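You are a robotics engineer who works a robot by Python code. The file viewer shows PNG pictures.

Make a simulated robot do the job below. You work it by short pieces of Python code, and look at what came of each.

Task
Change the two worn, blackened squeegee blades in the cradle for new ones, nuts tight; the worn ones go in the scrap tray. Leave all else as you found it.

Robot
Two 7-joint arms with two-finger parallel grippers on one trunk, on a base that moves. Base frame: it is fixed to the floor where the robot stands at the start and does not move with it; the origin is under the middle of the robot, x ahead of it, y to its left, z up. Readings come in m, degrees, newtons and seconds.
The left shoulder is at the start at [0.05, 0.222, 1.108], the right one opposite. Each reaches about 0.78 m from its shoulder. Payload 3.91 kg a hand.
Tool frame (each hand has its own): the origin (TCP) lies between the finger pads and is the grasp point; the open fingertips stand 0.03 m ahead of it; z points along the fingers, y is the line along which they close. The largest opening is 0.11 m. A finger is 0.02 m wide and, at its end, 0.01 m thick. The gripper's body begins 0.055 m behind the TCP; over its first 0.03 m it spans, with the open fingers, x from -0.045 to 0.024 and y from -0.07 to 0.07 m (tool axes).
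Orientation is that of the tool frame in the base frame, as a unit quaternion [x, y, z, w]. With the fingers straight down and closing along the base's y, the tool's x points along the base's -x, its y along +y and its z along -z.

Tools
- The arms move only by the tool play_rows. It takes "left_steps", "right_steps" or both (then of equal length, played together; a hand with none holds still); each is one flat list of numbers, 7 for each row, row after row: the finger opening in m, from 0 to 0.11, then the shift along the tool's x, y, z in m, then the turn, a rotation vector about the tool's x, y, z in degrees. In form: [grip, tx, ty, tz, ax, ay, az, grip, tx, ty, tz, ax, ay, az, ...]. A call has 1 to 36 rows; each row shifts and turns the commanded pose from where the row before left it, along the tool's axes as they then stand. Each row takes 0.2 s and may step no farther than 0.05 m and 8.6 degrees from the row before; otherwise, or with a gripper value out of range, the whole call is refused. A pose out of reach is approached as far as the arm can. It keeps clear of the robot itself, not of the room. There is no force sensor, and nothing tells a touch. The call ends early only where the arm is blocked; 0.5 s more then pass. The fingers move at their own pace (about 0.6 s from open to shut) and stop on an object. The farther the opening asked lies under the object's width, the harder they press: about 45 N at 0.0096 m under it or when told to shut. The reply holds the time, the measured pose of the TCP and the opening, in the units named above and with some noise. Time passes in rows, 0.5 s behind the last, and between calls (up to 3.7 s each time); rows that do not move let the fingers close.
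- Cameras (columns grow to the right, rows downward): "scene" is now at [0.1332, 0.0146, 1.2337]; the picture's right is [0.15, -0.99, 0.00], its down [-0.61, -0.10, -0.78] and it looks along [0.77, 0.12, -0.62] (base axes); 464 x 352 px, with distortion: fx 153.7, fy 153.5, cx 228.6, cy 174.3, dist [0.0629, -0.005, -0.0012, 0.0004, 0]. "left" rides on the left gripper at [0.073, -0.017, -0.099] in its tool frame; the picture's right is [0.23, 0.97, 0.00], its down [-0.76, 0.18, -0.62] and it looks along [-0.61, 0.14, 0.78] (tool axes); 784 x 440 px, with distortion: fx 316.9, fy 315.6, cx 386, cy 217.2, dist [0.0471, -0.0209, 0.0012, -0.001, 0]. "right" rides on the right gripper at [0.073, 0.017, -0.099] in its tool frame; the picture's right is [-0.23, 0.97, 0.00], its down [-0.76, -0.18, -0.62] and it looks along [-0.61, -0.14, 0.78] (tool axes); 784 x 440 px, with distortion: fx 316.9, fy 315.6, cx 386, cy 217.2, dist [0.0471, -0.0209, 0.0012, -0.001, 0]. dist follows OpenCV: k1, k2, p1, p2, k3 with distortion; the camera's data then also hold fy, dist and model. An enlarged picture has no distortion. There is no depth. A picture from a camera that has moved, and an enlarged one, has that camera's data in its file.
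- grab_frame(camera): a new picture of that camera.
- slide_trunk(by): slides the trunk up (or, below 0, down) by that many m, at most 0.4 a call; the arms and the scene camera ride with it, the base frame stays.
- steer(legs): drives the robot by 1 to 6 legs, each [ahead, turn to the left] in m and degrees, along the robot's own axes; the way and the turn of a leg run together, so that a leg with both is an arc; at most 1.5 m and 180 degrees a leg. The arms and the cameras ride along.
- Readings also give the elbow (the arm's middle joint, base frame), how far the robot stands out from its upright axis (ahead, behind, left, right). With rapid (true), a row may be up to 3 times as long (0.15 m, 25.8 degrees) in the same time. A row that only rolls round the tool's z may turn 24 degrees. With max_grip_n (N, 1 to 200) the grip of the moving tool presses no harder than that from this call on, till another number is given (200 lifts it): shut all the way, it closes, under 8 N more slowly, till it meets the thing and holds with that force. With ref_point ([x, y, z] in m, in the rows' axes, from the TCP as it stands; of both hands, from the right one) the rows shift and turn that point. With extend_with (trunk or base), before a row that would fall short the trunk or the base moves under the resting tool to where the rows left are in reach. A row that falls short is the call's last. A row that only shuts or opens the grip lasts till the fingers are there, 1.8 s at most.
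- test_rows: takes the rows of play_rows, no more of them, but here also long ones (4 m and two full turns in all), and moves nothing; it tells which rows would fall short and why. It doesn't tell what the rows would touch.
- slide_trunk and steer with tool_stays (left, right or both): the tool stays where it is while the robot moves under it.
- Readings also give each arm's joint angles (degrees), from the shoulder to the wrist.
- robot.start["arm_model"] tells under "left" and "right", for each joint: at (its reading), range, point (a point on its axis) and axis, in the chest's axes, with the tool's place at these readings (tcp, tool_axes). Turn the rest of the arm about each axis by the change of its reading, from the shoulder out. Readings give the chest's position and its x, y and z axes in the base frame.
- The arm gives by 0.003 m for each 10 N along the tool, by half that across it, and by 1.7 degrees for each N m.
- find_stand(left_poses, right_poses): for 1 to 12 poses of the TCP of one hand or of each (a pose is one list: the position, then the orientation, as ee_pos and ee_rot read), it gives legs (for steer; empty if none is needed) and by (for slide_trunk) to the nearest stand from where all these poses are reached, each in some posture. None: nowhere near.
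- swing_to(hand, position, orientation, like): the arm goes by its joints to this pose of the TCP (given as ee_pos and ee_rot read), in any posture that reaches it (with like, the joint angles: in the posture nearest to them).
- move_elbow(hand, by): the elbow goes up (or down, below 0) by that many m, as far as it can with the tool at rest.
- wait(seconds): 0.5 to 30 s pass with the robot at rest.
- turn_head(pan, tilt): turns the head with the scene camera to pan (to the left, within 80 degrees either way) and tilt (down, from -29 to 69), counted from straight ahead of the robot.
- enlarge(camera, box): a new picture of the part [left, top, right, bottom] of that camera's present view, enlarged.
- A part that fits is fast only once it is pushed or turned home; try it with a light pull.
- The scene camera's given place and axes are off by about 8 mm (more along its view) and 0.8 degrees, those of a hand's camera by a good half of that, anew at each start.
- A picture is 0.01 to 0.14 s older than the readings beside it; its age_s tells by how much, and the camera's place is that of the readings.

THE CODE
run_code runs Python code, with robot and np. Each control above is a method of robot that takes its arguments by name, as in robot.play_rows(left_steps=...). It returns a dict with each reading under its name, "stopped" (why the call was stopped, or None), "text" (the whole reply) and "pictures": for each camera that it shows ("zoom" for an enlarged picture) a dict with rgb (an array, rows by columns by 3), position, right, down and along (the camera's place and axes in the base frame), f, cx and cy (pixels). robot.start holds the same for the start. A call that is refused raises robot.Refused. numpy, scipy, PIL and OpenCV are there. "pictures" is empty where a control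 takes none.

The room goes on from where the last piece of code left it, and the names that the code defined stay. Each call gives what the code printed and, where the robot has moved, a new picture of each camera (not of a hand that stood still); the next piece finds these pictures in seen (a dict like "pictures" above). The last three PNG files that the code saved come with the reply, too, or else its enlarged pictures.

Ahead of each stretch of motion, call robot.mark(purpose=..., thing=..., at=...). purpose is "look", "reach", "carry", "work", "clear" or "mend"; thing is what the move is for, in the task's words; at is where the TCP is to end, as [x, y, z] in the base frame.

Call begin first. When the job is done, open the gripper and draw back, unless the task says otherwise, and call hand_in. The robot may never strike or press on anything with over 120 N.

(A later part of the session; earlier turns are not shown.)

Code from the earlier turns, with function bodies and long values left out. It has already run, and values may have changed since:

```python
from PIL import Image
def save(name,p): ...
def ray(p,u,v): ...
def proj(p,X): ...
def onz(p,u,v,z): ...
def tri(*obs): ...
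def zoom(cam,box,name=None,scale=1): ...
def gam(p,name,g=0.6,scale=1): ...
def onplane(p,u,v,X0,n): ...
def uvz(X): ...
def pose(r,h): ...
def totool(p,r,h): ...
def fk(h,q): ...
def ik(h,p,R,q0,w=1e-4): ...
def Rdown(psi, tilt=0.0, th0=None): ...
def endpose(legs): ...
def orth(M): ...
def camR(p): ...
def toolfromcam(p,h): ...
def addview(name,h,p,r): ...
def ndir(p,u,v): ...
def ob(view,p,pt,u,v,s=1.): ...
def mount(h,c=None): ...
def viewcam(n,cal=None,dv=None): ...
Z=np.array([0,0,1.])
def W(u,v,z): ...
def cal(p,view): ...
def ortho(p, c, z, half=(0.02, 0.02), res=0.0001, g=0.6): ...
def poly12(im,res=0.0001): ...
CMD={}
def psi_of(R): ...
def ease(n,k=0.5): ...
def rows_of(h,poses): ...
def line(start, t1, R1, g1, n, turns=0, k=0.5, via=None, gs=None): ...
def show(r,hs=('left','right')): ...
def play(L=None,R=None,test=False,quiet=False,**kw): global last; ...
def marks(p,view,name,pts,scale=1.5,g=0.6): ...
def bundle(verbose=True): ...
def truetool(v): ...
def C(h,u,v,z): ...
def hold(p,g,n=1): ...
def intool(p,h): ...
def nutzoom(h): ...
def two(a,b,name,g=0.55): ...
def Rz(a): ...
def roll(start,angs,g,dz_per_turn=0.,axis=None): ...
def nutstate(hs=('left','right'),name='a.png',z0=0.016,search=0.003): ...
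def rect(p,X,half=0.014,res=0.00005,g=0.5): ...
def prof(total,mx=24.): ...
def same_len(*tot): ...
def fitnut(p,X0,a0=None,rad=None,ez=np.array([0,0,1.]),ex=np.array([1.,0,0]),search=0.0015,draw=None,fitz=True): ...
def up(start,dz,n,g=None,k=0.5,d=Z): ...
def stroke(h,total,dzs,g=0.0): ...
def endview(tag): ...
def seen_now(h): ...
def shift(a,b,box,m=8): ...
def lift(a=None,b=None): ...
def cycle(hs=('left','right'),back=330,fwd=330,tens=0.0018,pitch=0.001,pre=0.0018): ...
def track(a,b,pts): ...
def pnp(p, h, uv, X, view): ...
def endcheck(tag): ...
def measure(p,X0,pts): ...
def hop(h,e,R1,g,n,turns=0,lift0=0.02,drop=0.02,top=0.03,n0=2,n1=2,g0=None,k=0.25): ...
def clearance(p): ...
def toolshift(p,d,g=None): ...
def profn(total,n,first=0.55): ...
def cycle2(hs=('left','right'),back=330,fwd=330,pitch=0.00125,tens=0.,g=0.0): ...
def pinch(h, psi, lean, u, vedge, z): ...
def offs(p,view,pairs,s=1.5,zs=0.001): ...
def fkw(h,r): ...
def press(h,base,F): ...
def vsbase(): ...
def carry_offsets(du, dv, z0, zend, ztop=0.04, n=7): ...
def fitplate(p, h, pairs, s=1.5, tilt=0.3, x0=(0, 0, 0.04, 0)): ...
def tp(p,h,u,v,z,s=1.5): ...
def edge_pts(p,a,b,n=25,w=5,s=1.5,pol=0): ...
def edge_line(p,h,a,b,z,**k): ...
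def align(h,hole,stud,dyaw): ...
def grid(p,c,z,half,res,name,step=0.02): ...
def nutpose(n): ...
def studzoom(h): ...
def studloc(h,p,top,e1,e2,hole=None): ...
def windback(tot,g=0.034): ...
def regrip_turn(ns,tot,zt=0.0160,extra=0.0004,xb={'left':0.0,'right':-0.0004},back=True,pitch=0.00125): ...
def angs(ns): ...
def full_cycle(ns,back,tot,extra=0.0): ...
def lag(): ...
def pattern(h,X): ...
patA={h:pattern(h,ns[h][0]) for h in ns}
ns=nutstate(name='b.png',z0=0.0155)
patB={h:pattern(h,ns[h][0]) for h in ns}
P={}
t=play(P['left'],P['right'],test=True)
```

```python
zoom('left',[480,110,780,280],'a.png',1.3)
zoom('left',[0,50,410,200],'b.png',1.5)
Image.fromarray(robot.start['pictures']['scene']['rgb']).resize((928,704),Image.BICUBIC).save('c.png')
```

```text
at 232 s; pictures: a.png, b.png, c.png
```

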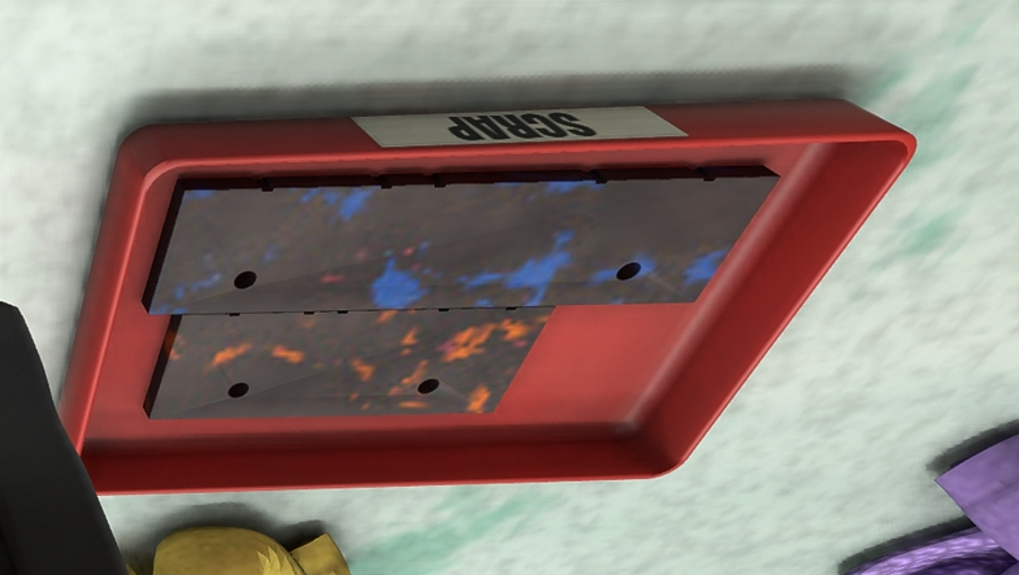

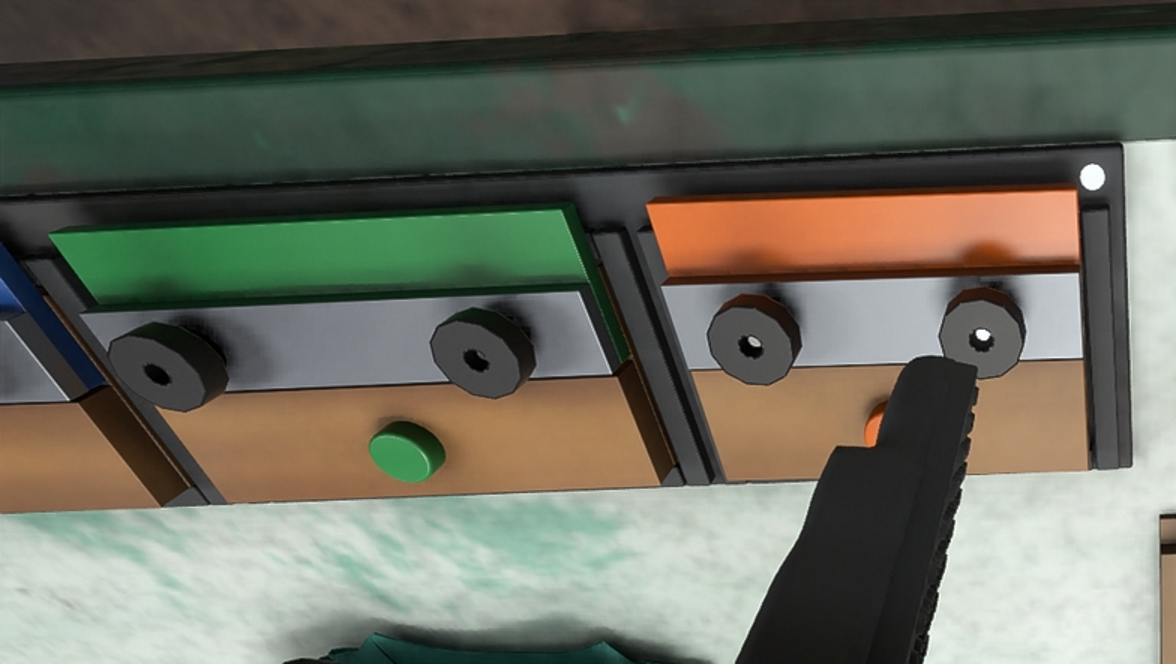

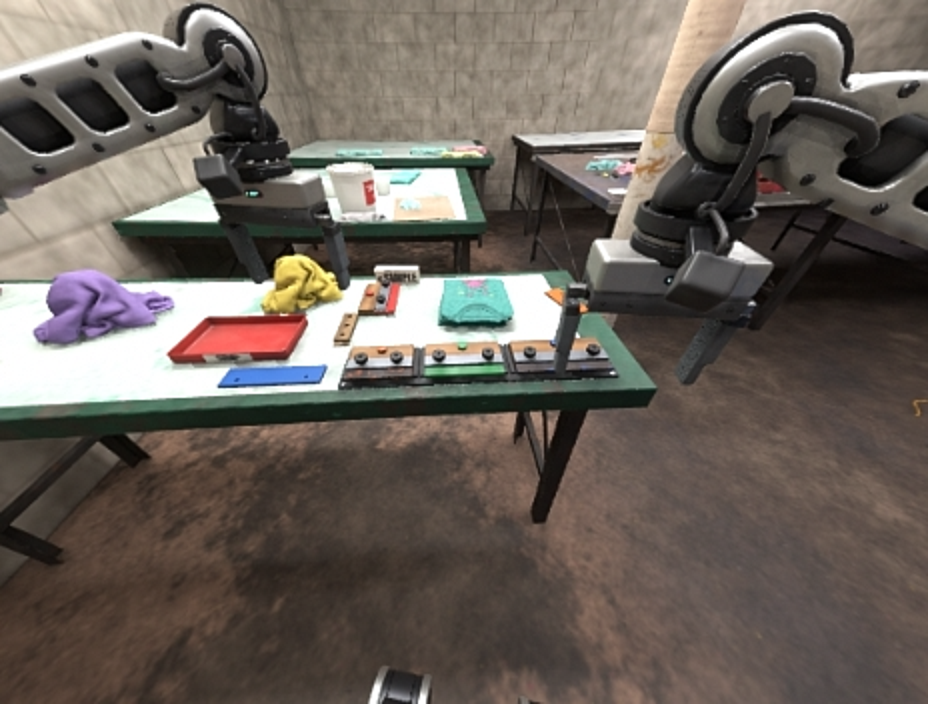

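Request:
hand_in()

```text
Handed in.
```

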